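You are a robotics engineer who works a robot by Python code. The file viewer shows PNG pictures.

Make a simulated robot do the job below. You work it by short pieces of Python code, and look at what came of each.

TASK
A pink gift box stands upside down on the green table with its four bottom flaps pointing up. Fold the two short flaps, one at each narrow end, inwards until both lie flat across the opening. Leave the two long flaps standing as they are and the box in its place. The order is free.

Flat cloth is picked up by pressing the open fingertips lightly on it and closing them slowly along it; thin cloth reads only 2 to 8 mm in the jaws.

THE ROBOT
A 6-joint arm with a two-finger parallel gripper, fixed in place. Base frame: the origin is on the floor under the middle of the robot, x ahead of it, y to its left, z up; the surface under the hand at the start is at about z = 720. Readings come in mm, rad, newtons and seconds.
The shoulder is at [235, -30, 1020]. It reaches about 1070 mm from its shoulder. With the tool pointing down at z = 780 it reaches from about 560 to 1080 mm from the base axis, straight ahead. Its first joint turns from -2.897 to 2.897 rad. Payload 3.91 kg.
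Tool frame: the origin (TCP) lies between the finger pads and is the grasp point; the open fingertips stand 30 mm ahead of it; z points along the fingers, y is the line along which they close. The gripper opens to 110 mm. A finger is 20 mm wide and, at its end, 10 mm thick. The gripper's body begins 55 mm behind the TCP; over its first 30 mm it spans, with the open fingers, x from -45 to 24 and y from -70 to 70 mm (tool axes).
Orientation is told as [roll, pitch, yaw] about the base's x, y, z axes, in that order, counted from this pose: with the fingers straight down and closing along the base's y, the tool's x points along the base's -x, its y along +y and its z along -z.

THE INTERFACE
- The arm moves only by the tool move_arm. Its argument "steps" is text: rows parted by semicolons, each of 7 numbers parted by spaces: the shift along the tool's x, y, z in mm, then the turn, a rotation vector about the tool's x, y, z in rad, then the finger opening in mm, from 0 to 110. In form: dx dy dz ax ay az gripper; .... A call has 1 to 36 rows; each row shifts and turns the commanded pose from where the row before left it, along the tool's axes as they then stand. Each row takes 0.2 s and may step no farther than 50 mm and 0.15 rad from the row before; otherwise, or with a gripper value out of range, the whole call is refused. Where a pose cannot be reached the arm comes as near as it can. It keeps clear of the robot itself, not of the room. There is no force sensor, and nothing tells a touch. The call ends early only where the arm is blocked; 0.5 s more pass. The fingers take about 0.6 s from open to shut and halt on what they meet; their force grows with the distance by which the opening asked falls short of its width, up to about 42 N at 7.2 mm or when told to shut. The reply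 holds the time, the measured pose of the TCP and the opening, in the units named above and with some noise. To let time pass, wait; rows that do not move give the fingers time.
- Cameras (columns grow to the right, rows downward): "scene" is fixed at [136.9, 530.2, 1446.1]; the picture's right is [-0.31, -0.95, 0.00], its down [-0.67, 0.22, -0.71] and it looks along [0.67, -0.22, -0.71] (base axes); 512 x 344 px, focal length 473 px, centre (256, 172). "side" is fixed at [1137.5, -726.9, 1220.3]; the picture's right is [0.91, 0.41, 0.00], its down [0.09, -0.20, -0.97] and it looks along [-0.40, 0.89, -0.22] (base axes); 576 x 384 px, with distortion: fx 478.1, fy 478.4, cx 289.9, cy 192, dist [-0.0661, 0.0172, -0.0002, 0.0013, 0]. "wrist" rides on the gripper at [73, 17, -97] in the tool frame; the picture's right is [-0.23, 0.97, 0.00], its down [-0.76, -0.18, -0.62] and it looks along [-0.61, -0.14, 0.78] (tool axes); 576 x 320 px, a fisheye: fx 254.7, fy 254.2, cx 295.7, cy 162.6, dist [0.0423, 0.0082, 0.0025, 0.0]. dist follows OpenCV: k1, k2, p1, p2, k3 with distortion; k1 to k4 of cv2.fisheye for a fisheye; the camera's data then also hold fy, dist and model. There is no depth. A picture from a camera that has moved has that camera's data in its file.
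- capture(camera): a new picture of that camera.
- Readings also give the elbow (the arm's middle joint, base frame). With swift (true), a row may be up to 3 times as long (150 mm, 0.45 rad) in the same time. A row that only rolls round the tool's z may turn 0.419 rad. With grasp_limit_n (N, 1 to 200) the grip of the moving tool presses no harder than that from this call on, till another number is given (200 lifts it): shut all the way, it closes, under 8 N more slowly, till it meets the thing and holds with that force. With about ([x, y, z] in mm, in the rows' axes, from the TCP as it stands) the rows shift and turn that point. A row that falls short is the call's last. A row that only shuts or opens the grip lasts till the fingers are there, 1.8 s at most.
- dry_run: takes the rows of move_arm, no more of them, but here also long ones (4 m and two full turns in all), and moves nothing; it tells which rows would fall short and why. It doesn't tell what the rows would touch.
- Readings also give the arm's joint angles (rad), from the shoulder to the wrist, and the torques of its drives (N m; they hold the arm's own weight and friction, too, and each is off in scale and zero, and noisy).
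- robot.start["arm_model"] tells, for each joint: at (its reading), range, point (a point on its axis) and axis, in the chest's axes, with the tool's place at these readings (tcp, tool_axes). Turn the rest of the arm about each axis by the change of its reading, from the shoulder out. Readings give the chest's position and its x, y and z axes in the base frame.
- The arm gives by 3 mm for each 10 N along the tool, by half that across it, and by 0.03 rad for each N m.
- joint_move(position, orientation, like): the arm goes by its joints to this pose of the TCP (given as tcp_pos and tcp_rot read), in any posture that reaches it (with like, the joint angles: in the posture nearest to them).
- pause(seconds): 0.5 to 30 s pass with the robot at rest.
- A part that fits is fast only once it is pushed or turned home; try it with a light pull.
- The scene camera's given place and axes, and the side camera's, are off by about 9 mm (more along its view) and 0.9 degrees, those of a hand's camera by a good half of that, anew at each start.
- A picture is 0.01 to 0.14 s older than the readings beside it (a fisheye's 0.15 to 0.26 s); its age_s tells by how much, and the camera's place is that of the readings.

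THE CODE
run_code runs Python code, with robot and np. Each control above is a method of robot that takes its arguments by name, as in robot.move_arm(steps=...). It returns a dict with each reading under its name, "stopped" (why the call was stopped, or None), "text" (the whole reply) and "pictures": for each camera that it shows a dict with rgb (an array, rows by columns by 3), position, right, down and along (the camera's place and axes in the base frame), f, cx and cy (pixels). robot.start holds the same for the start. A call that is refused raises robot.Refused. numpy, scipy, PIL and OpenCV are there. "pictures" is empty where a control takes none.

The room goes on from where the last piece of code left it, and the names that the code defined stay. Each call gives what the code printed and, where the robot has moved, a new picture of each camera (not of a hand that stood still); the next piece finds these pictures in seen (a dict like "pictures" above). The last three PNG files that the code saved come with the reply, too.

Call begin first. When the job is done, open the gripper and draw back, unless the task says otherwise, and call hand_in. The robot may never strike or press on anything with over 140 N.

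Request:
begin()

```text
The code runs in /workdir/runs/start0.
time_s: 0.0
tcp_pos: [946.2, 114.3, 912.6]
tcp_rot: [0.0, -0.001, 0.0]
gripper_width: 110.0
joint angles: [-0.201, 0.778, 0.0, 1.314, 0.0, 1.047, 0.201]
joint torques: [0.7, -30.09, -0.74, -15.47, -0.13, 0.29, -0.1]
elbow: [561.9, 34.3, 1300.0]
chest position: [233.9, 0.7, 1019.2]
chest axes: [[1.0, 0.0, -0.0001], [0.0, 1.0, 0.0], [0.0001, 0.0, 1.0]]
at 0 s; pictures: scene, wrist, side
```

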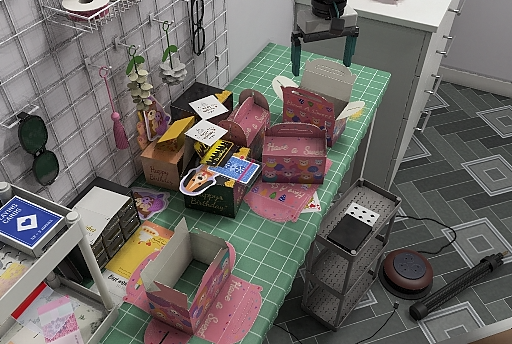

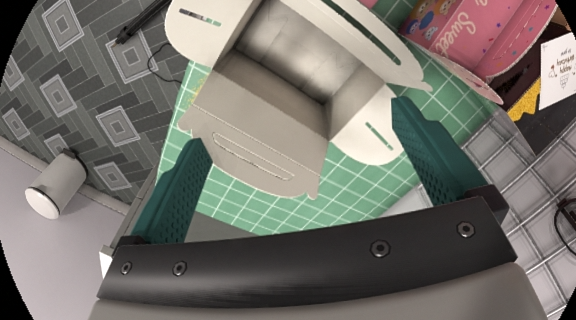

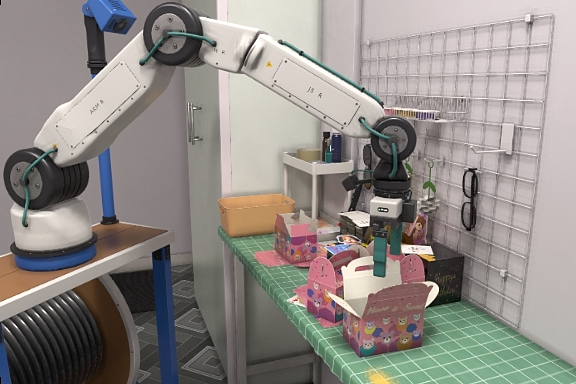

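```python
from PIL import Image
import cv2, json
s=robot.start
print(s.keys())
print(s['text'])
print(s['arm_model'])
for k,p in s['pictures'].items():
    print(k,{a:b for a,b in p.items() if a!='rgb'})
def crop(p,box,sc,name):
    im=Image.fromarray(p['rgb'] if isinstance(p,dict) else p).crop(box)
    im=im.resize((int(im.width*sc),int(im.height*sc)),Image.BICUBIC); im.save(name)
crop(s['pictures']['scene'],(90,190,290,344),5,'a.png')
crop(s['pictures']['side'],(220,170,460,384),4.5,'b.png')
crop(s['pictures']['scene'],(0,0,512,344),2.5,'c.png')
```

```text
dict_keys(['stopped', 'text', 'time_s', 'tcp_pos', 'tcp_rot', 'gripper_width', 'joint angles', 'joint torques', 'elbow', 'chest position', 'chest axes', 'pictures', 'arm_model'])
time_s: 0.0
tcp_pos: [946.2, 114.3, 912.6]
tcp_rot: [0.0, -0.001, 0.0]
gripper_width: 110.0
joint angles: [-0.201, 0.778, 0.0, 1.314, 0.0, 1.047, 0.201]
joint torques: [0.7, -30.09, -0.74, -15.47, -0.13, 0.29, -0.1]
elbow: [561.9, 34.3, 1300.0]
chest position: [233.9, 0.7, 1019.2]
chest axes: [[1.0, 0.0, -0.0001], [0.0, 1.0, 0.0], [0.0001, 0.0, 1.0]]
{'at': [-0.20089, 0.77842, 0.0, 1.31458, -0.0007, 1.04755, 0.20141], 'range': [[-2.86234, 2.86234], [-1.46608, 2.05949], [0.0, 0.0], [0.03491, 2.56563], [-2.86234, 2.86234], [-2.00713, 2.00713], [-3.00197, 3.00197]], 'point': [[-0.1, -30.0, -149.9], [-0.1, -30.0, 0.1], [88.6, -12.0, 92.0], [324.6, 36.1, 277.3], [461.7, 64.0, 244.5], [710.0, 114.6, 98.7], [710.1, 114.6, 28.7]], 'axis': [[0.0001, 0.0, -1.0], [-0.1996, 0.9799, 0.0], [0.0, 0.0, 0.0], [-0.1996, 0.9799, 0.0], [0.8494, 0.173, -0.4986], [-0.1999, 0.9798, -0.0006], [0.0013, -0.0004, -1.0]], 'slides': [False, False, False, False, False, False, False], 'tcp': [710.3, 114.5, -106.3], 'tool_axes': [[-1.0, 0.0001, -0.0013], [0.0001, 1.0, -0.0004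], [0.0013, -0.0004, -1.0]]}
scene {'position': array([ 136.9,  530.2, 1446.1]), 'right': array([-0.3052, -0.9523,  0.    ]), 'down': array([-0.6721,  0.2154, -0.7085]), 'along': array([ 0.6747, -0.2162, -0.7057]), 'f': 472.6, 'cx': 256.0, 'cy': 172.0, 'age_s': 0.098}
wrist {'position': array([ 871.8,  132.9, 1010.3]), 'right': array([2.286e-01, 9.735e-01, 3.000e-04]), 'down': array([ 0.7612, -0.179 ,  0.6233]), 'along': array([ 0.6068, -0.1422, -0.782 ]), 'f': 254.7, 'cx': 295.7, 'cy': 162.6, 'fy': 254.2, 'dist': array([0.0423, 0.0082, 0.0025, 0.    ]), 'model': 'fisheye', 'age_s': 0.194}
side {'position': array([1137.5, -726.9, 1220.3]), 'right': array([0.9103, 0.4139, 0.    ]), 'down': array([ 0.0924, -0.2031, -0.9748]), 'along': array([-0.4035,  0.8874, -0.2231]), 'f': 478.1, 'cx': 289.9, 'cy': 192.0, 'fy': 478.4, 'dist': array([-0.0661,  0.0172, -0.0002,  0.0013,  0.    ]), 'model': 'radial', 'age_s': 0.084}
at 0 s; pictures: a.png, b.png, c.png
```

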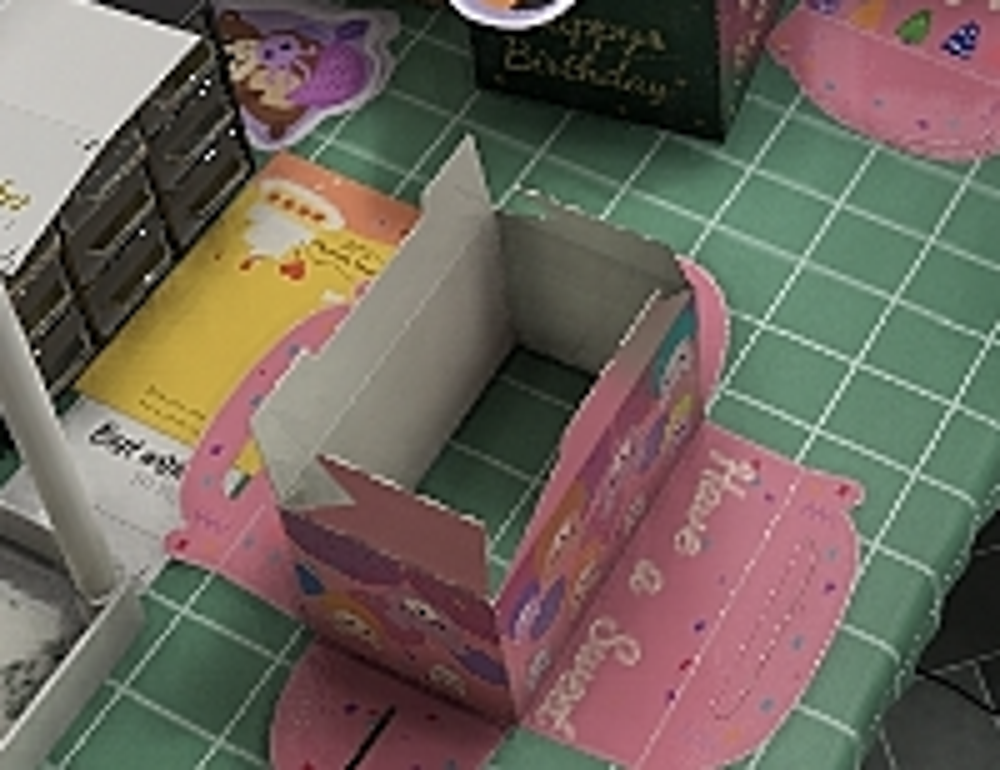

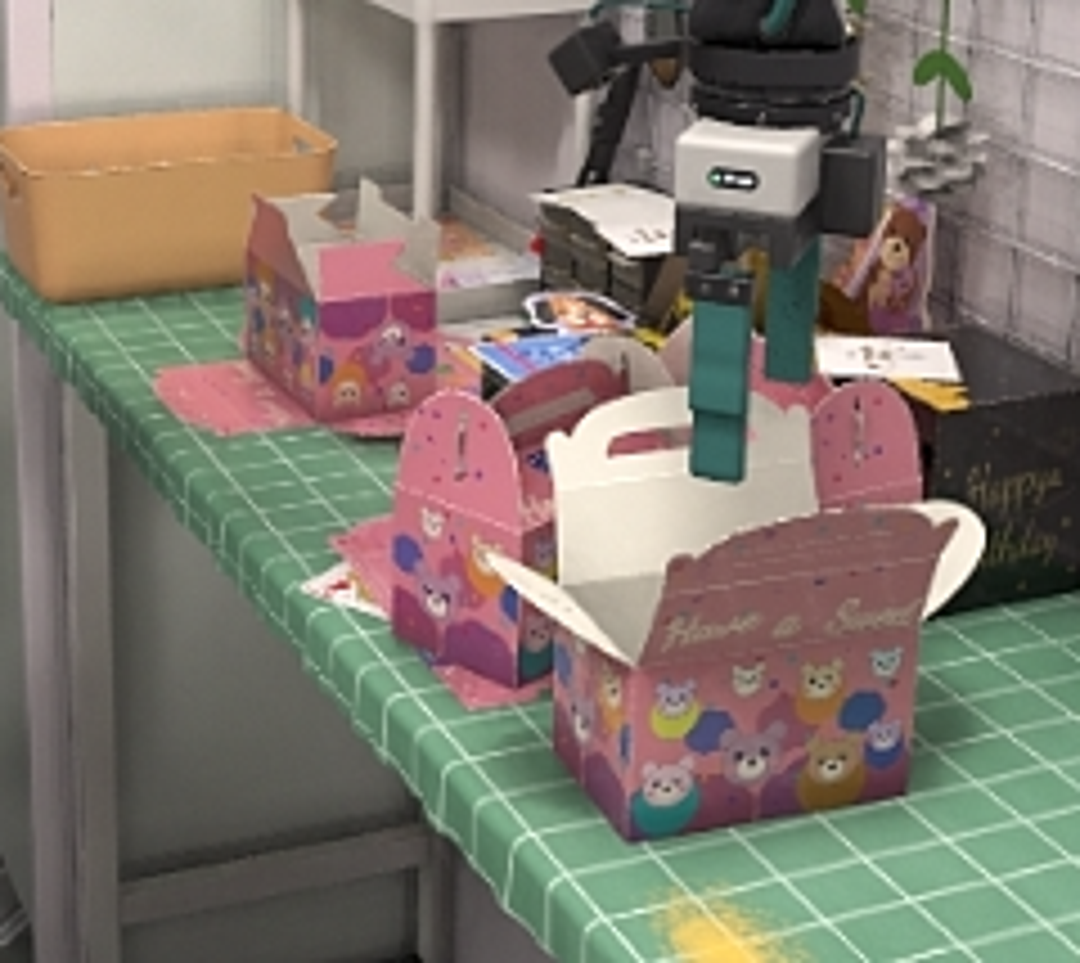

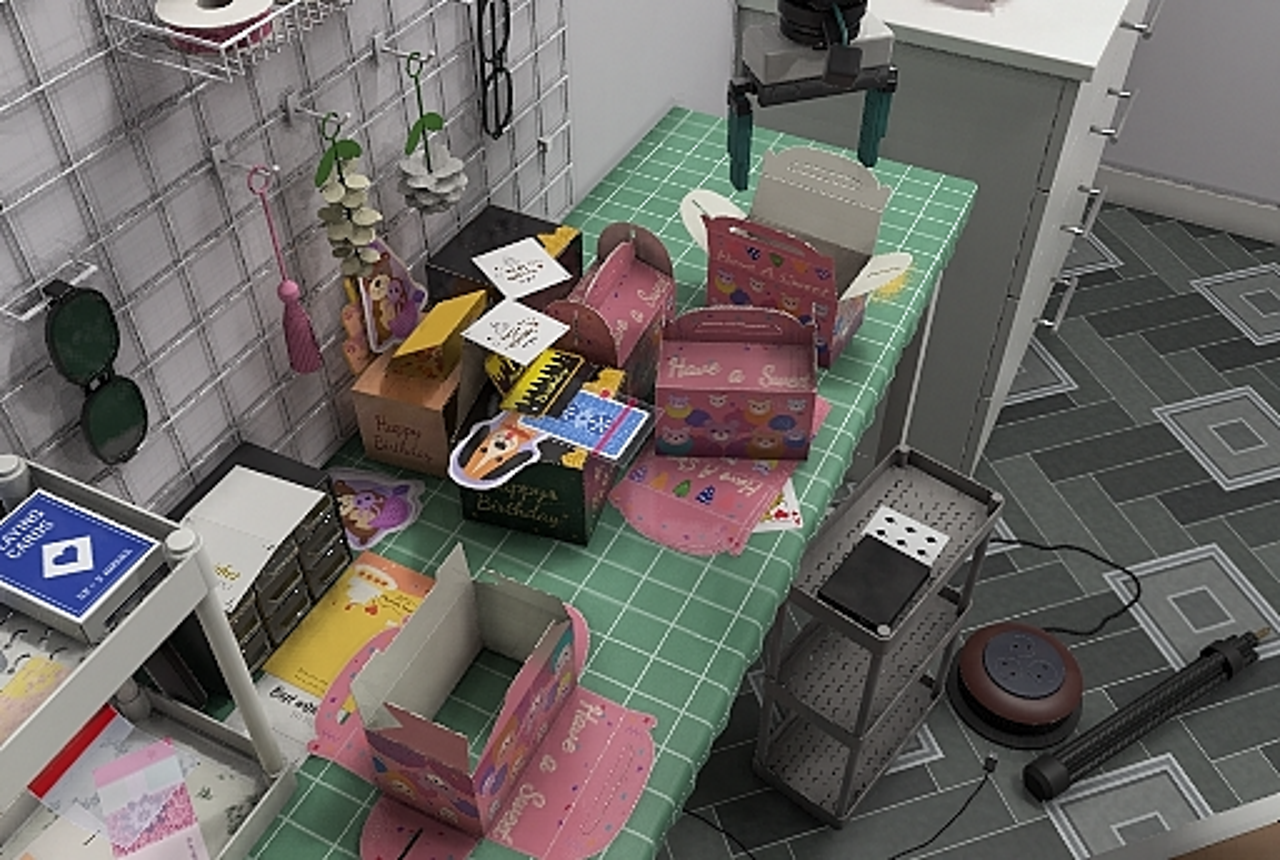

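```python
from scipy.spatial.transform import Rotation as Rot
np.set_printoptions(precision=3,suppress=True)
def Kd(p):
    return np.array([[p['f'],0,p['cx']],[0,p.get('fy',p['f']),p['cy']],[0,0,1.]])
def Rc(p): return np.array([p['right'],p['down'],p['along']]).T
def ray(p,uv):
    pt=np.array([[uv]],float); m=p.get('model')
    if m=='fisheye': n=cv2.fisheye.undistortPoints(pt,Kd(p),np.array(p['dist']))[0,0]
    elif m=='radial': n=cv2.undistortPoints(pt,Kd(p),np.array(p['dist']))[0,0]
    else: n=np.array([(uv[0]-p['cx'])/p['f'],(uv[1]-p['cy'])/p['f']])
    d=Rc(p)@np.array([n[0],n[1],1]); return np.array(p['position'],float),d/np.linalg.norm(d)
def proj(p,X):
    X=np.atleast_2d(np.array(X,float)); c=(X-p['position'])@Rc(p); m=p.get('model')
    if m=='fisheye':
        r=np.hypot(c[:,0],c[:,1]); th=np.arctan2(r,c[:,2]); k=p['dist']
        td=th*(1+k[0]*th**2+k[1]*th**4+k[2]*th**6+k[3]*th**8)
        return np.c_[p['f']*td*c[:,0]/r+p['cx'],p['fy']*td*c[:,1]/r+p['cy']]
    if m=='radial': return cv2.projectPoints(c,np.zeros(3),np.zeros(3),Kd(p),np.array(p['dist']))[0][:,0]
    return np.c_[p['f']*c[:,0]/c[:,2]+p['cx'],p['f']*c[:,1]/c[:,2]+p['cy']]
def onz(p,uv,z):
    o,d=ray(p,uv); return o+d*(z-o[2])/d[2]
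def tri(obs):
    A=np.zeros((3,3));b=np.zeros(3);rs=[ray(p,uv) for p,uv in obs]
    for o,d in rs:
        M=np.eye(3)-np.outer(d,d);A+=M;b+=M@o
    X=np.linalg.solve(A,b)
    return X,np.array([np.linalg.norm(np.cross(X-o,d)) for o,d in rs])
sc0=s['pictures']['scene'];sd0=s['pictures']['side'];wr0=s['pictures']['wrist']
for n,a,b in [('FR top',(228.6,248),(290.2,237.1)),('FR bot',(230.6,274),(290.2,263.3)),('FL top',(189.4,232.4),(316.9,234.4)),('NR top',(189.4,310.6),(274.9,226.7)),('NR bot',(193,334.4),(274.9,250.4))]:
    print(n,tri([(sc0,a),(sd0,b)]))
for uv in [(193,334.4),(230.6,274)]: print(onz(sc0,uv,720))
print('rack post top',tri([(sc0,(72,216)),(sd0,(316,166))]))
```

```text
FR top (array([605.974, 432.39 , 796.287]), array([5.491, 5.491]))
FR bot (array([605.603, 432.372, 718.252]), array([5.75, 5.75]))
FL top (array([662.801, 488.66 , 793.772]), array([7.308, 7.308]))
NR top (array([515.446, 519.398, 791.135]), array([5.343, 5.343]))
NR bot (array([514.604, 520.923, 714.838]), array([4.707, 4.707]))
[507.484 518.545 720.   ]
[598.672 429.964 720.   ]
rack post top (array([600.285, 642.011, 963.692]), array([5.037, 5.037]))
at 0 s; pictures: none, as the robot has not moved
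```

```python
R0=np.diag([-1.,1,-1])
def rpy2R(r): return Rot.from_euler('xyz',r).as_matrix()@R0
def R2rpy(R): return Rot.from_matrix(R@R0.T).as_euler('xyz')
class S: pass
S.p=np.array(s['tcp_pos'],float); S.R=rpy2R([0,0,0]); S.g=110.; S.last=s
def rows_for(wps,step=30,astep=0.12):
    p,R,g=S.p.copy(),S.R.copy(),S.g; rows=[]
    for w in wps:
        p1=np.array(w[0],float); R1=R if len(w)<2 or w[1] is None else w[1]; g1=g if len(w)<3 or w[2] is None else w[2]
        rv=Rot.from_matrix(R.T@R1).as_rotvec()
        n=max(1,int(np.ceil(np.linalg.norm(p1-p)/step-1e-6)),int(np.ceil(np.linalg.norm(rv)/astep-1e-6)))
        dp=(p1-p)/n
        for i in range(n):
            rows.append(list(R.T@dp)+list(rv/n)+[g1]); R=R@Rot.from_rotvec(rv/n).as_matrix()
        p,R,g=p1,R1,g1
    return rows,p,R,g
def fmt(rows): return '; '.join(' '.join('%.5f'%x for x in r) for r in rows)
def dry(wps,**k):
    rows,_,_,_=rows_for(wps,step=1000,astep=1.0); r=robot.dry_run(steps=fmt(rows)); print(r['text'])
def go(wps,step=30,astep=0.12,**k):
    rows,p,R,g=rows_for(wps,step,astep)
    for i in range(0,len(rows),36):
        r=robot.move_arm(steps=fmt(rows[i:i+36]),**k); S.last=r
        if r['stopped']:
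            print('STOPPED',r['text']); S.p=np.array(r['tcp_pos'],float); S.R=rpy2R(r['tcp_rot']); S.g=g; return r
    S.p,S.R,S.g=p,R,g
    print('t',r['time_s'],'pos',r['tcp_pos'],'err',np.array(r['tcp_pos'])-p,'rerr',Rot.from_matrix(rpy2R(r['tcp_rot'])@R.T).as_rotvec(),'g',r['gripper_width'])
    return r
u=np.array([np.cos(np.radians(-44)),np.sin(np.radians(-44)),0]); v=np.array([-u[1],u[0],0]); ez=np.array([0,0,1.])
C=np.array([587,503,0.])
for uv in [(270,43),(391,74),(256,344),(135,190)]:
    X=onz(sc0,uv,720); print(X,(X-C)@u,(X-C)@v)
Ry46=rpy2R([0,0,np.radians(46)])
wps=[(S.p+[0,0,100],),(C-110*v+[0,0,1010],Ry46),(C-110*v+[0,0,930],Ry46)]
dry(wps)
```

```text
[1340.356  100.464  720.   ] 821.5439616968094 233.76539131248973
[1081.44  -162.259  720.   ] 817.7985861957023 -135.0805013719608
[461.003 426.354 720.   ] -37.39207144735431 -142.65955065900295
[857.606 565.7   720.   ] 151.10286955826092 233.0814042368225
every row is in reach
at 0 s; pictures: scene, wrist, side
```

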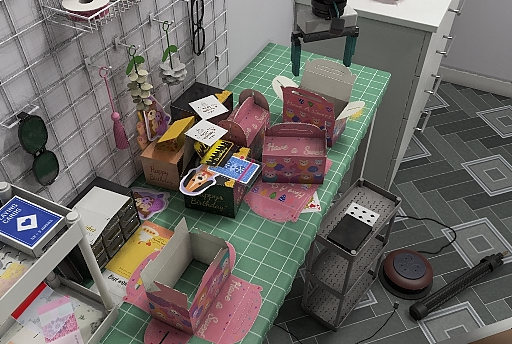

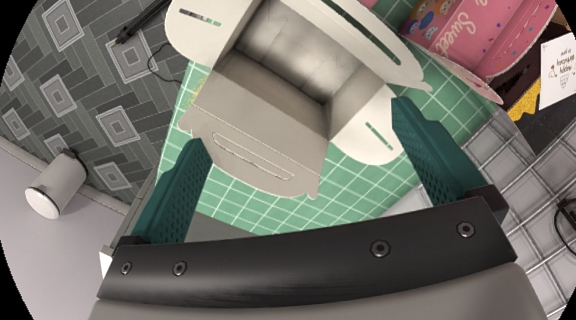

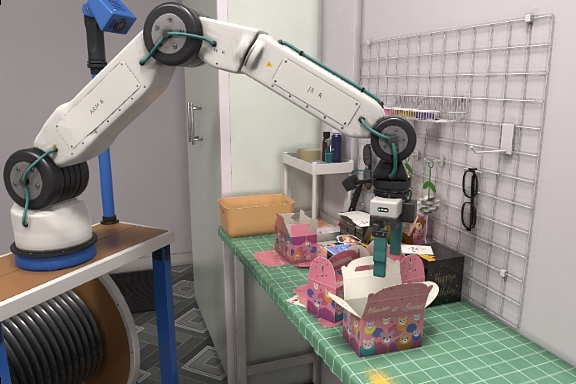

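```python
r=go(wps,step=40); print(r['text'])
```

```text
t 4.5 pos [509.4, 423.9, 931.7] err [-1.188  0.027  1.7  ] rerr [-0.001 -0.     0.003] g 110.0
time_s: 4.5
tcp_pos: [509.4, 423.9, 931.7]
tcp_rot: [-0.001, 0.001, 0.806]
gripper_width: 110.0
joint angles: [-1.026, 0.368, 0.0, 1.974, 0.0, 0.801, 0.222]
joint torques: [1.22, -19.97, 0.19, -13.14, 0.17, 0.32, 0.01]
elbow: [335.3, 135.9, 1409.8]
joints allow a turn about the tool's z of: [2.793, -3.142]
chest position: [233.9, 0.8, 1019.2]
chest axes: [[1.0, 0.0, -0.0001], [0.0, 1.0, -0.0001], [0.0001, 0.0001, 1.0]]
at 4 s; pictures: scene, wrist, side
```

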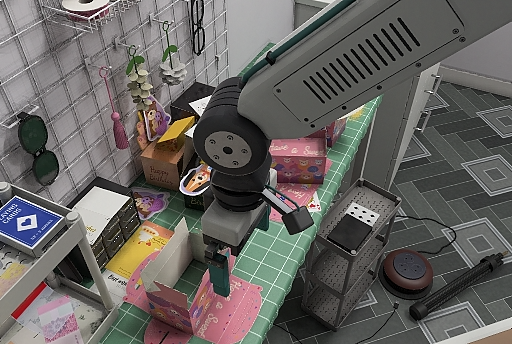

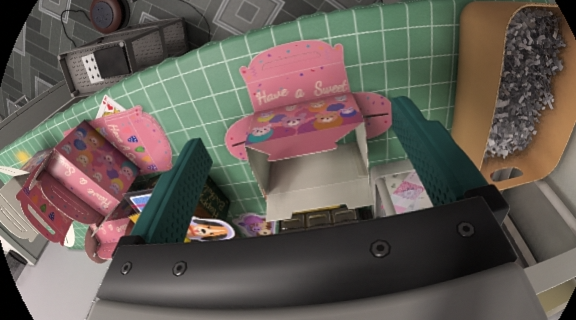

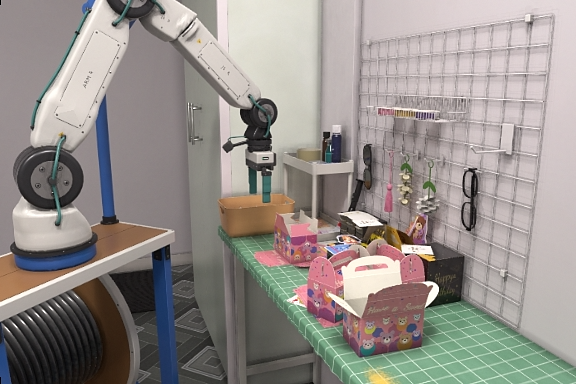

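```python
V=[]
def snap(cam='wrist'):
    robot.pause(seconds=0.5)
    r=robot.capture(camera=cam); p=r['pictures'][cam]; V.append(p); return p
snap()
go([(C-70*v+[0,0,895],Ry46)]); p=snap(); crop(p,(170,0,450,240),4,'a.png')
go([(C+10*v+[0,0,895],Ry46)]); p=snap(); crop(p,(170,0,450,240),4,'b.png')
crop(V[0],(200,20,420,240),4.5,'c.png')
```

```text
t 5.7 pos [539.1, 452.8, 895.8] err [0.726 0.154 0.8  ] rerr [-0.003  0.001  0.003] g 110.0
t 7.2 pos [593.5, 511.2, 895.4] err [-0.447  1.007  0.4  ] rerr [-0.003  0.001  0.003] g 110.0
at 8 s; pictures: scene, wrist, side, a.png, b.png, c.png
```

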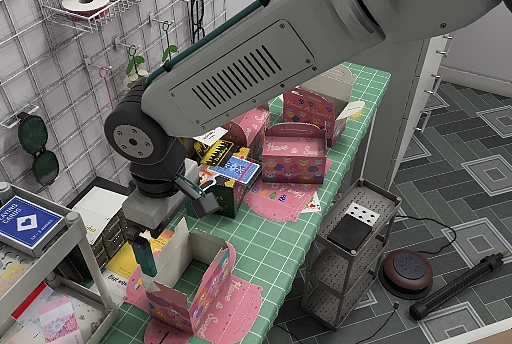

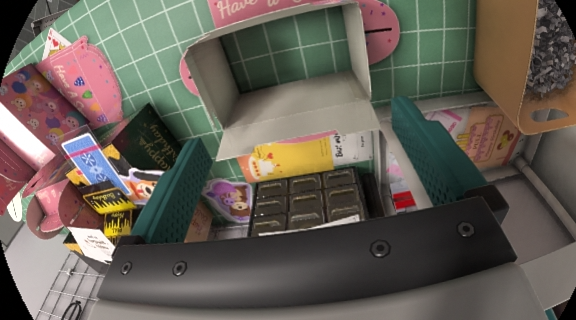

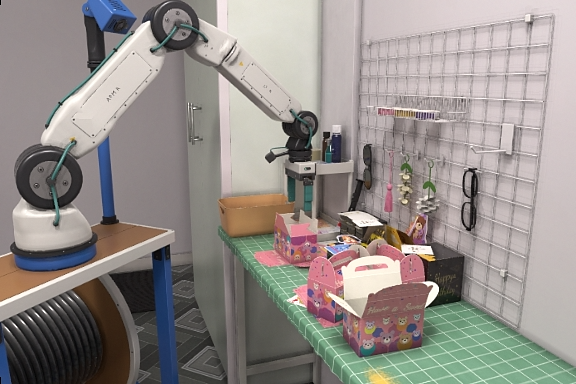

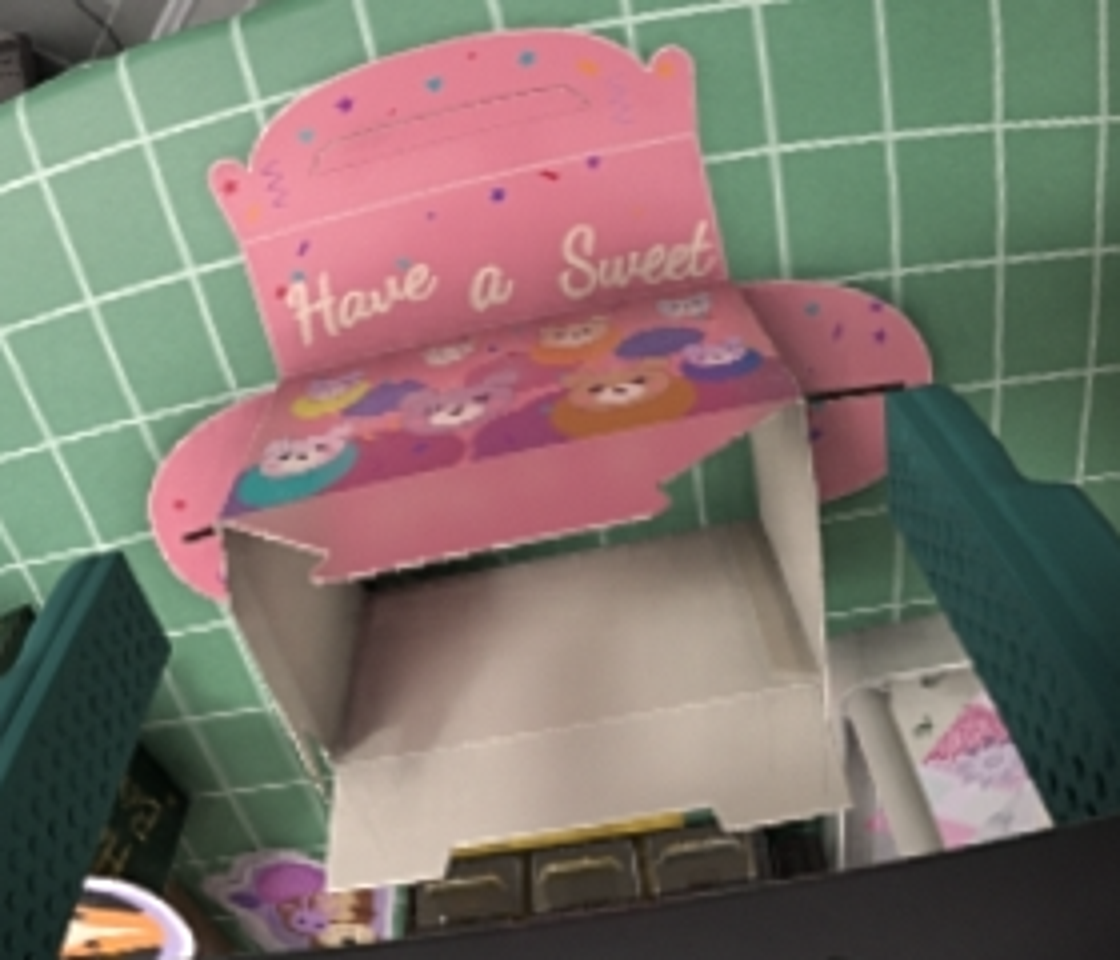

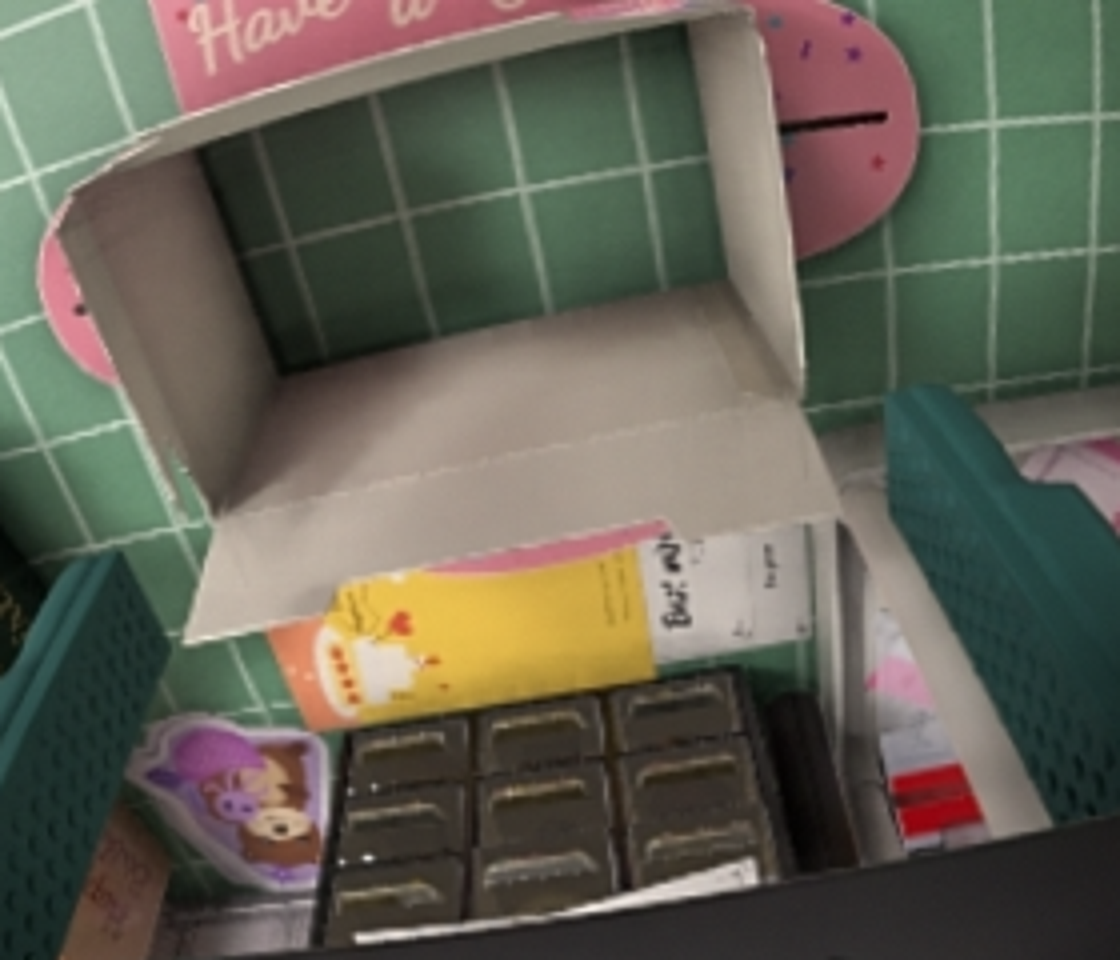

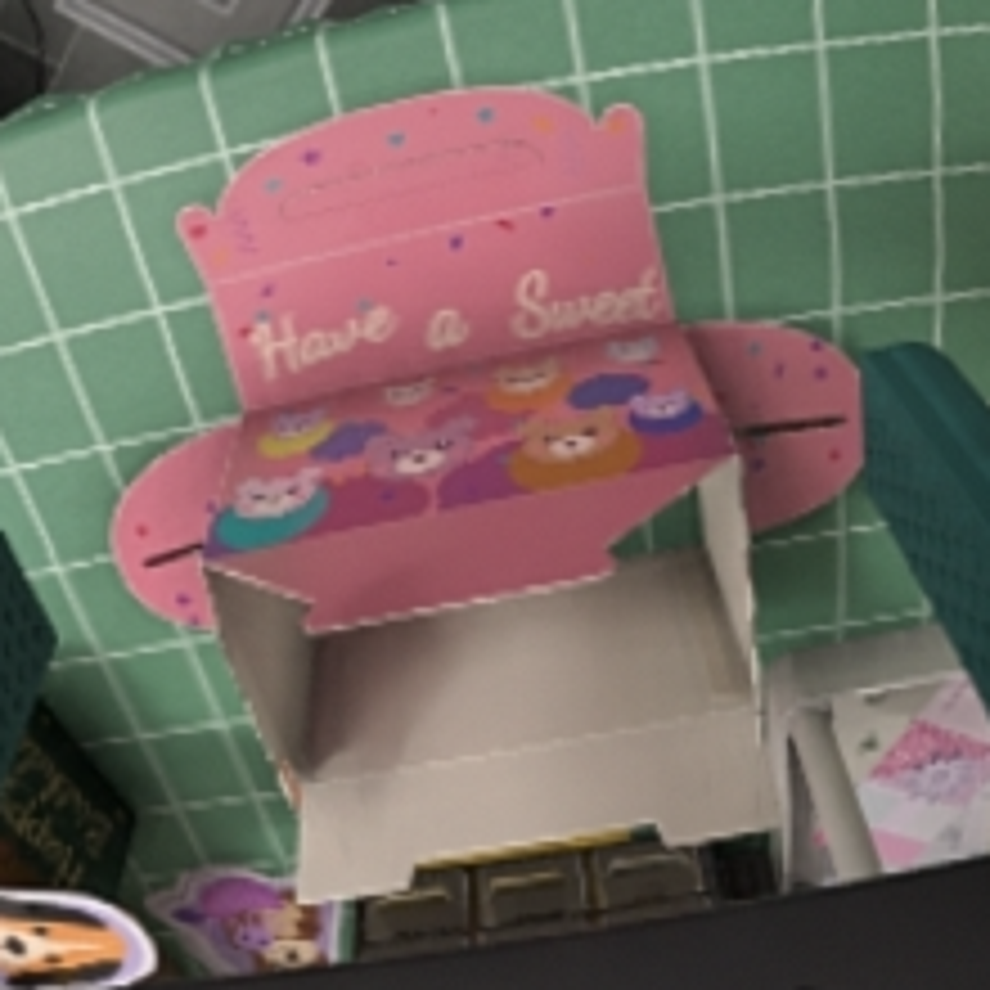

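```python
go([(C-50*v+90*u+[0,0,900],Ry46)]); p=snap(); crop(p,(260,0,540,240),4,'a.png')
go([(C-50*v-100*u+[0,0,900],Ry46)]); p=snap(); crop(p,(60,20,340,260),4,'b.png')
```

```text
t 9.0 pos [620.0, 403.2, 898.5] err [ 2.992 -1.314 -1.5  ] rerr [ 0.    -0.001  0.003] g 110.0
t 11.2 pos [476.4, 534.8, 899.4] err [-3.933 -1.699 -0.6  ] rerr [-0.003 -0.003  0.003] g 110.0
at 12 s; pictures: scene, wrist, side, a.png, b.png
```

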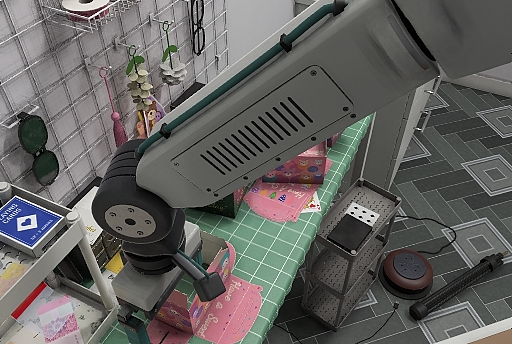

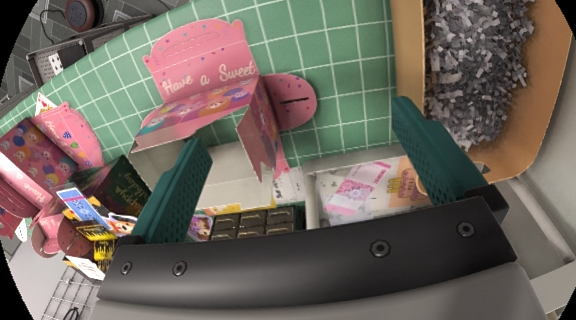

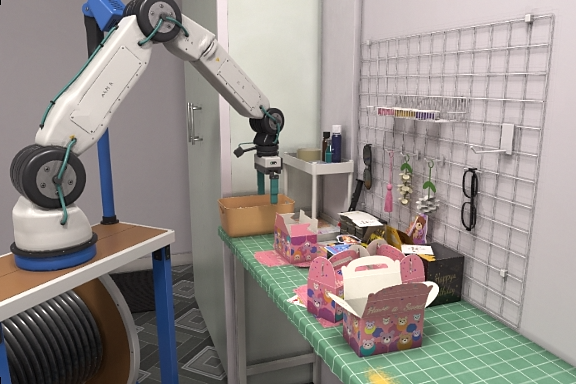

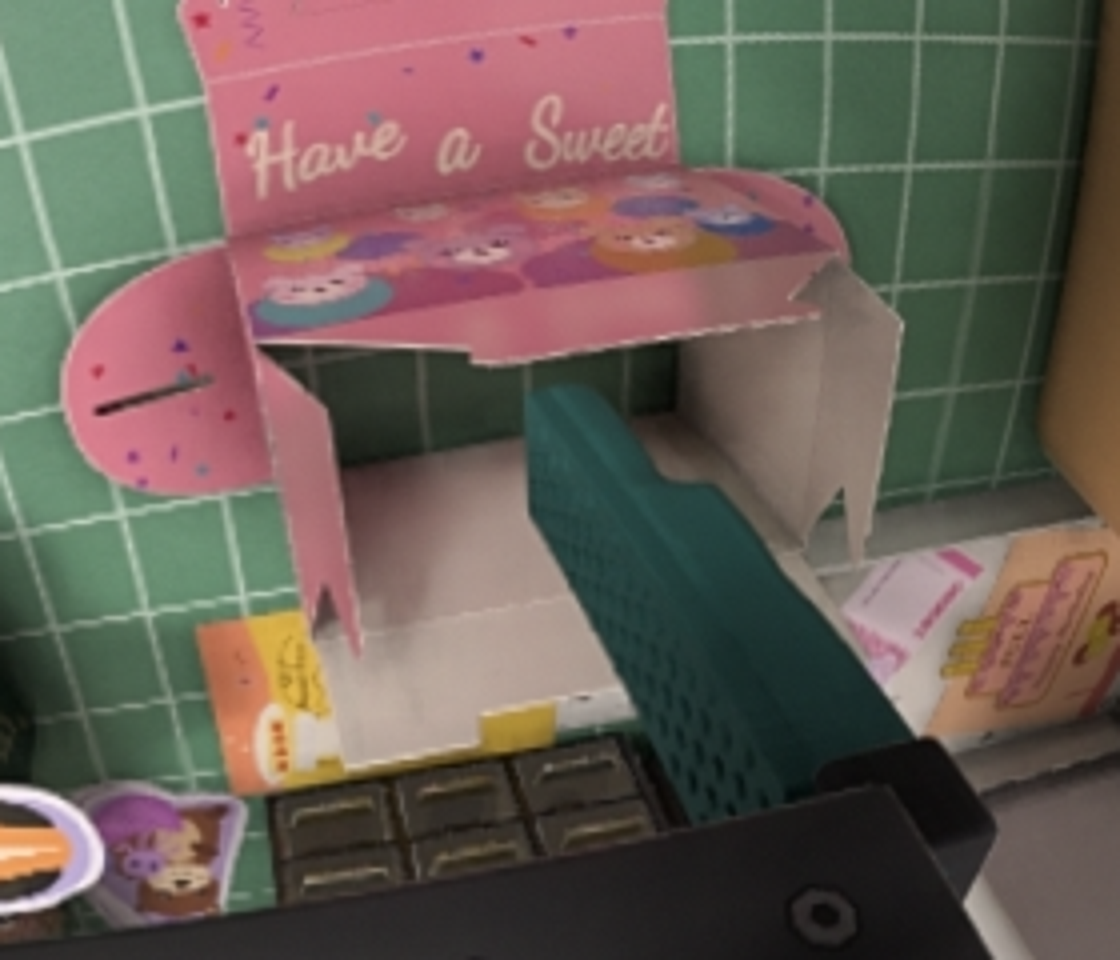

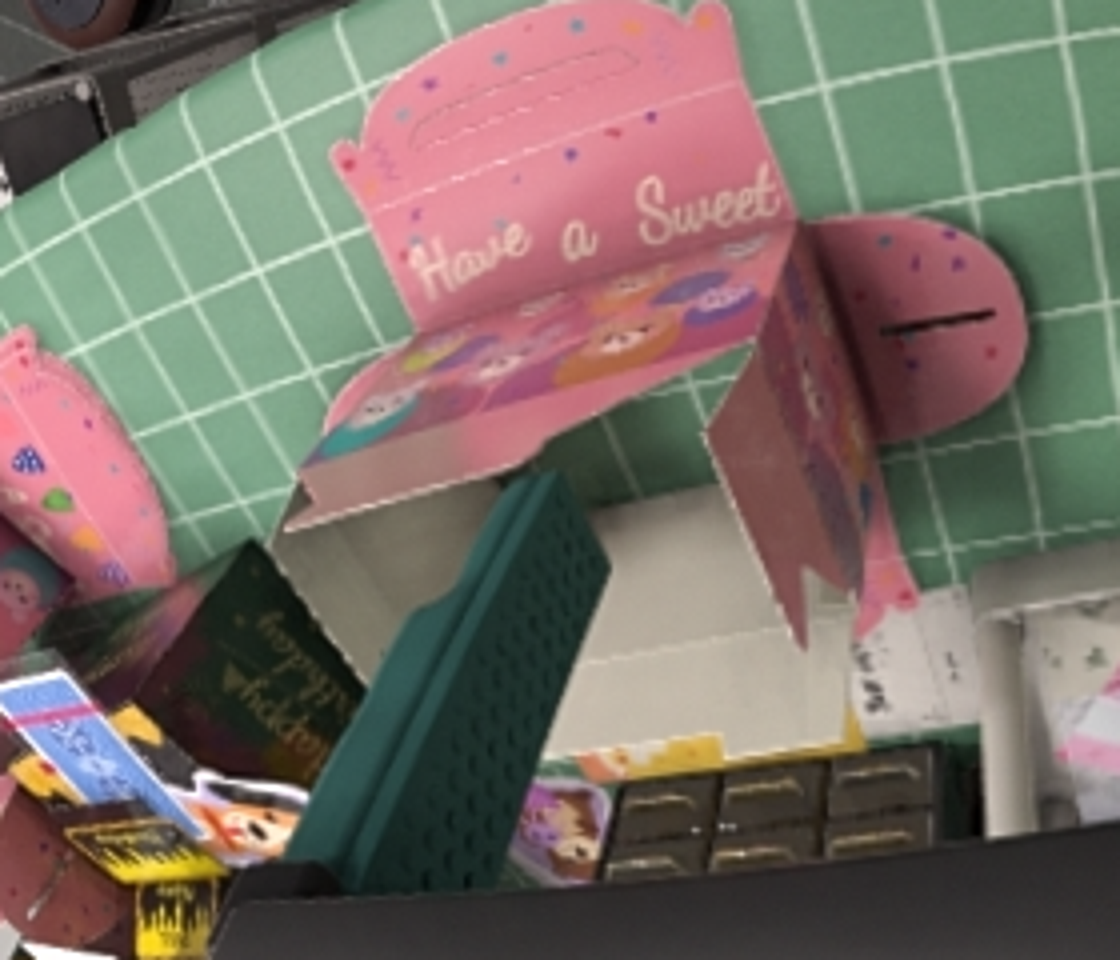

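```python
cr={0:(200,20,4.5),1:(170,0,4),2:(170,0,4),3:(260,0,4),4:(60,20,4)}
pts={'FRt':{0:(203,562),1:(220,521),2:(72,192),3:(252,341),4:(299,472)},
'NRt':{0:(738,453),1:(806,396),2:(752,8),3:(838,254),4:(755,339)},
'FLt':{0:(302,783),1:(333,764),2:(215,514),3:(313,638)},
'NLt':{1:(823,682),2:(802,398),3:(803,552),4:(858,600)},
'FRb':{0:(245,412),1:(281,377),3:(228,240),4:(420,333)},
'NRb':{0:(678,324),1:(730,283),3:(680,167),4:(798,219)},
'backF':{0:(298,902),1:(329,890),2:(185,643),3:(345,768)},
'backN':{1:(850,806),2:(841,517),4:(843,741)},
'frontF':{0:(306,633),1:(312,582),3:(474,364),4:(283,531)},
'frontN':{0:(612,572),1:(657,514),3:(820,316),4:(532,460)},
'Nf':{3:(902,322),4:(706,432)},'Nb':{3:(860,562),4:(805,650)},
'Ff':{3:(326,410),4:(272,540),2:(58,232)},'Fb':{3:(360,657),2:(180,515)},
'star':{0:(311,157),1:(345,104),4:(430,84)},'reddot':{0:(197,231),1:(229,187),3:(202,20),4:(347,162)},
'Nslot':{0:(843,421),2:(886,117),4:(995,315)},'Fslot':{0:(145,564),1:(185,539),3:(97,412)}}
def px(i,q): x0,y0,k=cr[i]; return (x0+q[0]/k-0.5,y0+q[1]/k-0.5)
def B(X): return np.array([(X-C)@u,(X-C)@v,X[2]])
P={}
for n,o in pts.items():
    X,e=tri([(V[i],px(i,q)) for i,q in o.items()]); P[n]=X; print(n,B(X),e)
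```

```text
FRt [ 70.648 -45.16  802.199] [0.665 1.13  1.166 0.731 1.072]
NRt [-58.683 -47.15  803.604] [1.202 0.96  0.851 0.611 1.144]
FLt [ 68.685  31.093 803.789] [0.672 1.294 0.764 0.515]
NLt [-59.407  30.342 803.927] [1.989 1.03  0.871 3.823]
FRb [ 70.186 -46.514 725.125] [0.873 0.675 1.185 0.981]
NRb [-57.879 -47.742 727.483] [0.388 1.399 0.311 1.329]
backF [ 67.609  37.096 842.126] [1.271 0.926 0.492 0.478]
backN [-56.516  35.788 842.688] [0.61  0.461 1.052]
frontF [ 37.455 -54.321 850.491] [0.258 1.234 0.545 0.674]
frontN [-23.835 -54.196 849.457] [0.544 1.92  0.707 1.298]
Nf [-53.059 -45.149 835.955] [0.559 0.559]
Nb [-54.098  11.996 835.054] [0.03 0.03]
Ff [ 60.953 -42.946 832.754] [0.549 1.699 1.365]
Fb [ 60.649  14.499 833.287] [0.387 0.387]
star [  30.193 -116.404  726.256] [0.266 1.138 0.882]
reddot [  65.046 -104.603  728.372] [0.807 1.622 0.668 1.485]
Nslot [-104.886   -7.979  728.669] [0.519 0.808 0.469]
Fslot [115.043  -7.756 735.351] [1.22  1.135 0.304]
at 12 s; pictures: none, as the robot has not moved
```

```python
# camera pose in tool frame from start
Rt=rpy2R(s['tcp_rot']); pt=np.array(s['tcp_pos'])
camT=Rt.T@(wr0['position']-pt); camR=Rt.T@Rc(wr0); print(camT,camR)
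pc=dict(V[1]); pc.update(position=camT,right=camR[:,0],down=camR[:,1],along=camR[:,2])
im=cv2.resize(V[4]['rgb'],None,fx=3,fy=3,interpolation=cv2.INTER_CUBIC)
for sy in(-1,1):
    for x in(-10,10):
        for y in (55,65):
            q=proj(pc,[[x,sy*y,z] for z in np.linspace(30,-20,6)])
            cv2.polylines(im,[((q+.5)*3).astype(np.int32)],False,(255,255,0) if y==55 else (255,0,0),1)
Image.fromarray(im[200:800,330:1600]).save('a.png')
from scipy.optimize import least_squares
names=list(pts)
def adj(p,x):
    q=dict(p); R=Rc(p); Rn=R@Rot.from_rotvec(x[:3]).as_matrix()
    q.update(position=p['position']+R@x[3:6],right=Rn[:,0],down=Rn[:,1],along=Rn[:,2]); return q
def res(x):
    out=[]; A=[adj(V[i],x) for i in range(5)]
    for k,n in enumerate(names):
        for i,q in pts[n].items(): out+=list((proj(A[i],x[6+3*k:9+3*k])[0]-px(i,q))/0.7)
    return np.r_[out,x[:3]/0.006,x[3:6]/3]
sol=least_squares(res,np.r_[np.zeros(6),np.concatenate([P[n] for n in names])],loss='soft_l1')
print(sol.x[:6],np.std(sol.fun))
for k,n in enumerate(names): print(n,B(sol.x[6+3*k:9+3*k]))
```

```text
[ 74.302  18.6   -97.774] [[-0.229 -0.762 -0.606]
 [ 0.974 -0.179 -0.142]
 [-0.    -0.623  0.783]]
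[-0.007  0.006 -0.003  0.376 -0.024  0.036] 1.0711981248073088
FRt [ 69.473 -42.831 802.321]
NRt [-59.772 -45.911 804.535]
FLt [ 66.972  32.968 804.537]
NLt [-60.685  31.598 806.244]
FRb [ 68.756 -43.756 725.579]
NRb [-59.318 -46.04  728.174]
backF [ 65.771  38.639 843.239]
backN [-57.994  37.043 843.708]
frontF [ 36.37  -52.604 850.511]
frontN [-25.336 -53.265 849.906]
Nf [-54.355 -44.136 836.609]
Nb [-55.761  13.002 836.112]
Ff [ 59.59  -41.273 833.274]
Fb [ 59.243  15.871 834.311]
star [  29.134 -113.806  726.314]
reddot [  63.9   -102.148  728.445]
Nslot [-106.349   -6.366  729.976]
Fslot [113.356  -5.123 736.011]
at 12 s; pictures: a.png
```

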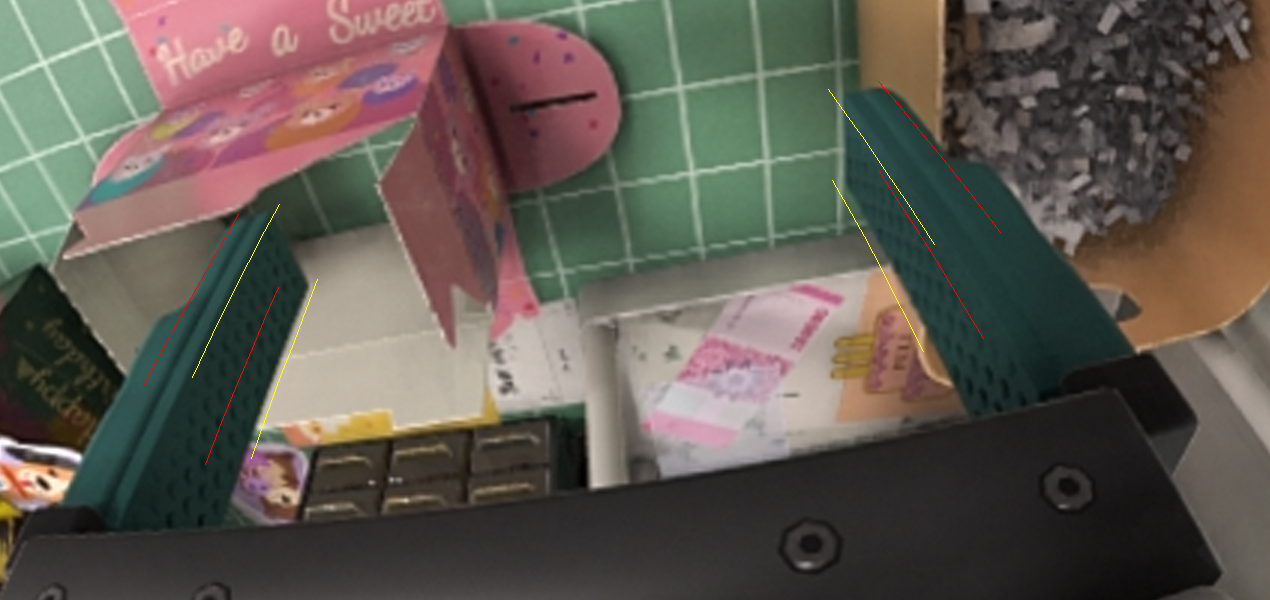

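```python
fo=[((10,-55,30),(268,214)),((-10,-55,30),(308,286)),((10,55,30),(846,96)),((-10,55,30),(846,186))]
def res2(x):
    out=list(res(x)); a=adj(pc,x)
    for X,q in fo: out+=list((proj(a,X)[0]-np.array([(q[0]+330)/3-.5,(q[1]+200)/3-.5]))/1.0)
    return np.array(out)
sol=least_squares(res2,sol.x,loss='soft_l1')
print(sol.x[:6],np.std(sol.fun),sol.fun[-8:])
for k,n in enumerate(names): P[n]=sol.x[6+3*k:9+3*k]; print(n,B(P[n]))
xc=sol.x[:6].copy()
```

```text
[-0.007  0.006 -0.003 -1.167 -3.155  6.601] 1.0704188091818914 [ 0.145 -1.049  0.276  0.827 -0.58  -0.576  0.05   0.639]
FRt [ 71.351 -41.606 795.256]
NRt [-57.879 -44.682 797.46 ]
FLt [ 68.853  34.19  797.464]
NLt [-58.795  32.822 799.168]
FRb [ 70.636 -42.536 718.52 ]
NRb [-57.425 -44.817 721.108]
backF [ 67.649  39.863 836.163]
backN [-56.104  38.27  836.629]
frontF [ 38.249 -51.375 843.44 ]
frontN [-23.443 -52.037 842.83 ]
Nf [-52.465 -42.906 829.534]
Nb [-53.87   14.226 829.035]
Ff [ 61.467 -40.048 826.209]
Fb [ 61.121  17.092 827.243]
star [  31.02  -112.578  719.25 ]
reddot [  65.778 -100.921  721.388]
Nslot [-104.451   -5.136  722.888]
Fslot [115.23   -3.908 728.949]
at 12 s; pictures: none, as the robot has not moved
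```

```python
C2=np.mean([P[k] for k in('FRt','NRt','FLt','NLt')],0); print(C2)
d=(P['FRt']+P['FLt']-P['NRt']-P['NLt']); ang=np.arctan2(d[1],d[0]); print(np.degrees(ang))
U=np.array([np.cos(ang),np.sin(ang),0]); W=np.array([-U[1],U[0],0]); C2[2]=0
def Bx(X): return np.array([(X-C2)@U,(X-C2)@W,X[2]])
def Wd(a,b,z): return C2+a*U+b*W+z*ez
for n in names: print(n,Bx(P[n]))
Rb=rpy2R([0,0,ang+np.pi/2])
def Rr(deg): return Rot.from_rotvec(W*np.radians(deg)).as_matrix()@Rb
def poseF(a,z,roll,g=110,b=-6):
    R=Rr(roll); return (Wd(a,b,z)-R@np.array([0,-g/2,30]),R,g)
def edges():
    r=robot.pause(seconds=0.5); R=rpy2R(r['tcp_rot']); p=np.array(r['tcp_pos']); g=r['gripper_width']
    print('F edge',Bx(p+R@[0,-g/2,30]),'N edge',Bx(p+R@[0,g/2,30]),'g',g)
def over(p,box,k,name,keys=None,extra=None):
    a=adj(p,xc) if p.get('model')=='fisheye' else p
    im=np.array(Image.fromarray(p['rgb']).crop(box).resize((int((box[2]-box[0])*k),int((box[3]-box[1])*k)),Image.BICUBIC))
    for n in (keys if keys is not None else names):
        q=(proj(a,P[n])[0]+.5-box[:2])*k; cv2.circle(im,tuple(int(t) for t in q),4,(255,255,0),1)
    if extra is not None:
        for X in extra:
            q=(proj(a,X)[0]+.5-box[:2])*k; cv2.circle(im,tuple(int(t) for t in q),2,(0,255,255),-1)
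    Image.fromarray(im).save(name)
go([poseF(61,875,9)],step=25); go([poseF(61,836,9)],step=10); edges()
p=snap(); over(p,(130,0,470,240),3.5,'a.png')
crop(robot.capture(camera='side')['pictures']['side'],(255,170,345,275),9,'b.png')
```

```text
[587.884 495.447 797.337]
-43.008922720681554
FRt [ 64.823 -37.914 795.256]
NRt [-64.442 -38.754 797.46 ]
FLt [ 63.636  37.914 797.464]
NLt [-64.017  38.754 799.168]
FRb [ 64.091 -38.832 718.52 ]
NRb [-63.99  -38.897 721.108]
backF [ 62.53   43.607 836.163]
backN [-61.232  44.155 836.629]
frontF [ 31.556 -47.109 843.44 ]
frontN [-30.138 -46.703 842.83 ]
Nf [-58.997 -37.072 829.534]
Nb [-59.414  20.076 829.035]
Ff [ 54.967 -36.185 826.209]
Fb [ 55.609  20.953 827.243]
star [  23.27  -108.178  719.25 ]
reddot [ 58.225 -97.123 721.388]
Nslot [-110.322    1.592  722.888]
Fslot [109.347  -0.98  728.949]
t 13.0 pos [592.8, 482.1, 911.4] err [ 0.695 -1.204 -1.835] rerr [ 0.003  0.    -0.   ] g 110.0
t 14.2 pos [592.8, 482.6, 872.9] err [ 0.695 -0.704 -1.335] rerr [-0. -0. -0.] g 110.0
F edge [ 61.923  -5.899 835.069] N edge [-46.724  -5.917 852.269] g 110.0
at 15 s; pictures: scene, wrist, side, a.png, b.png
```

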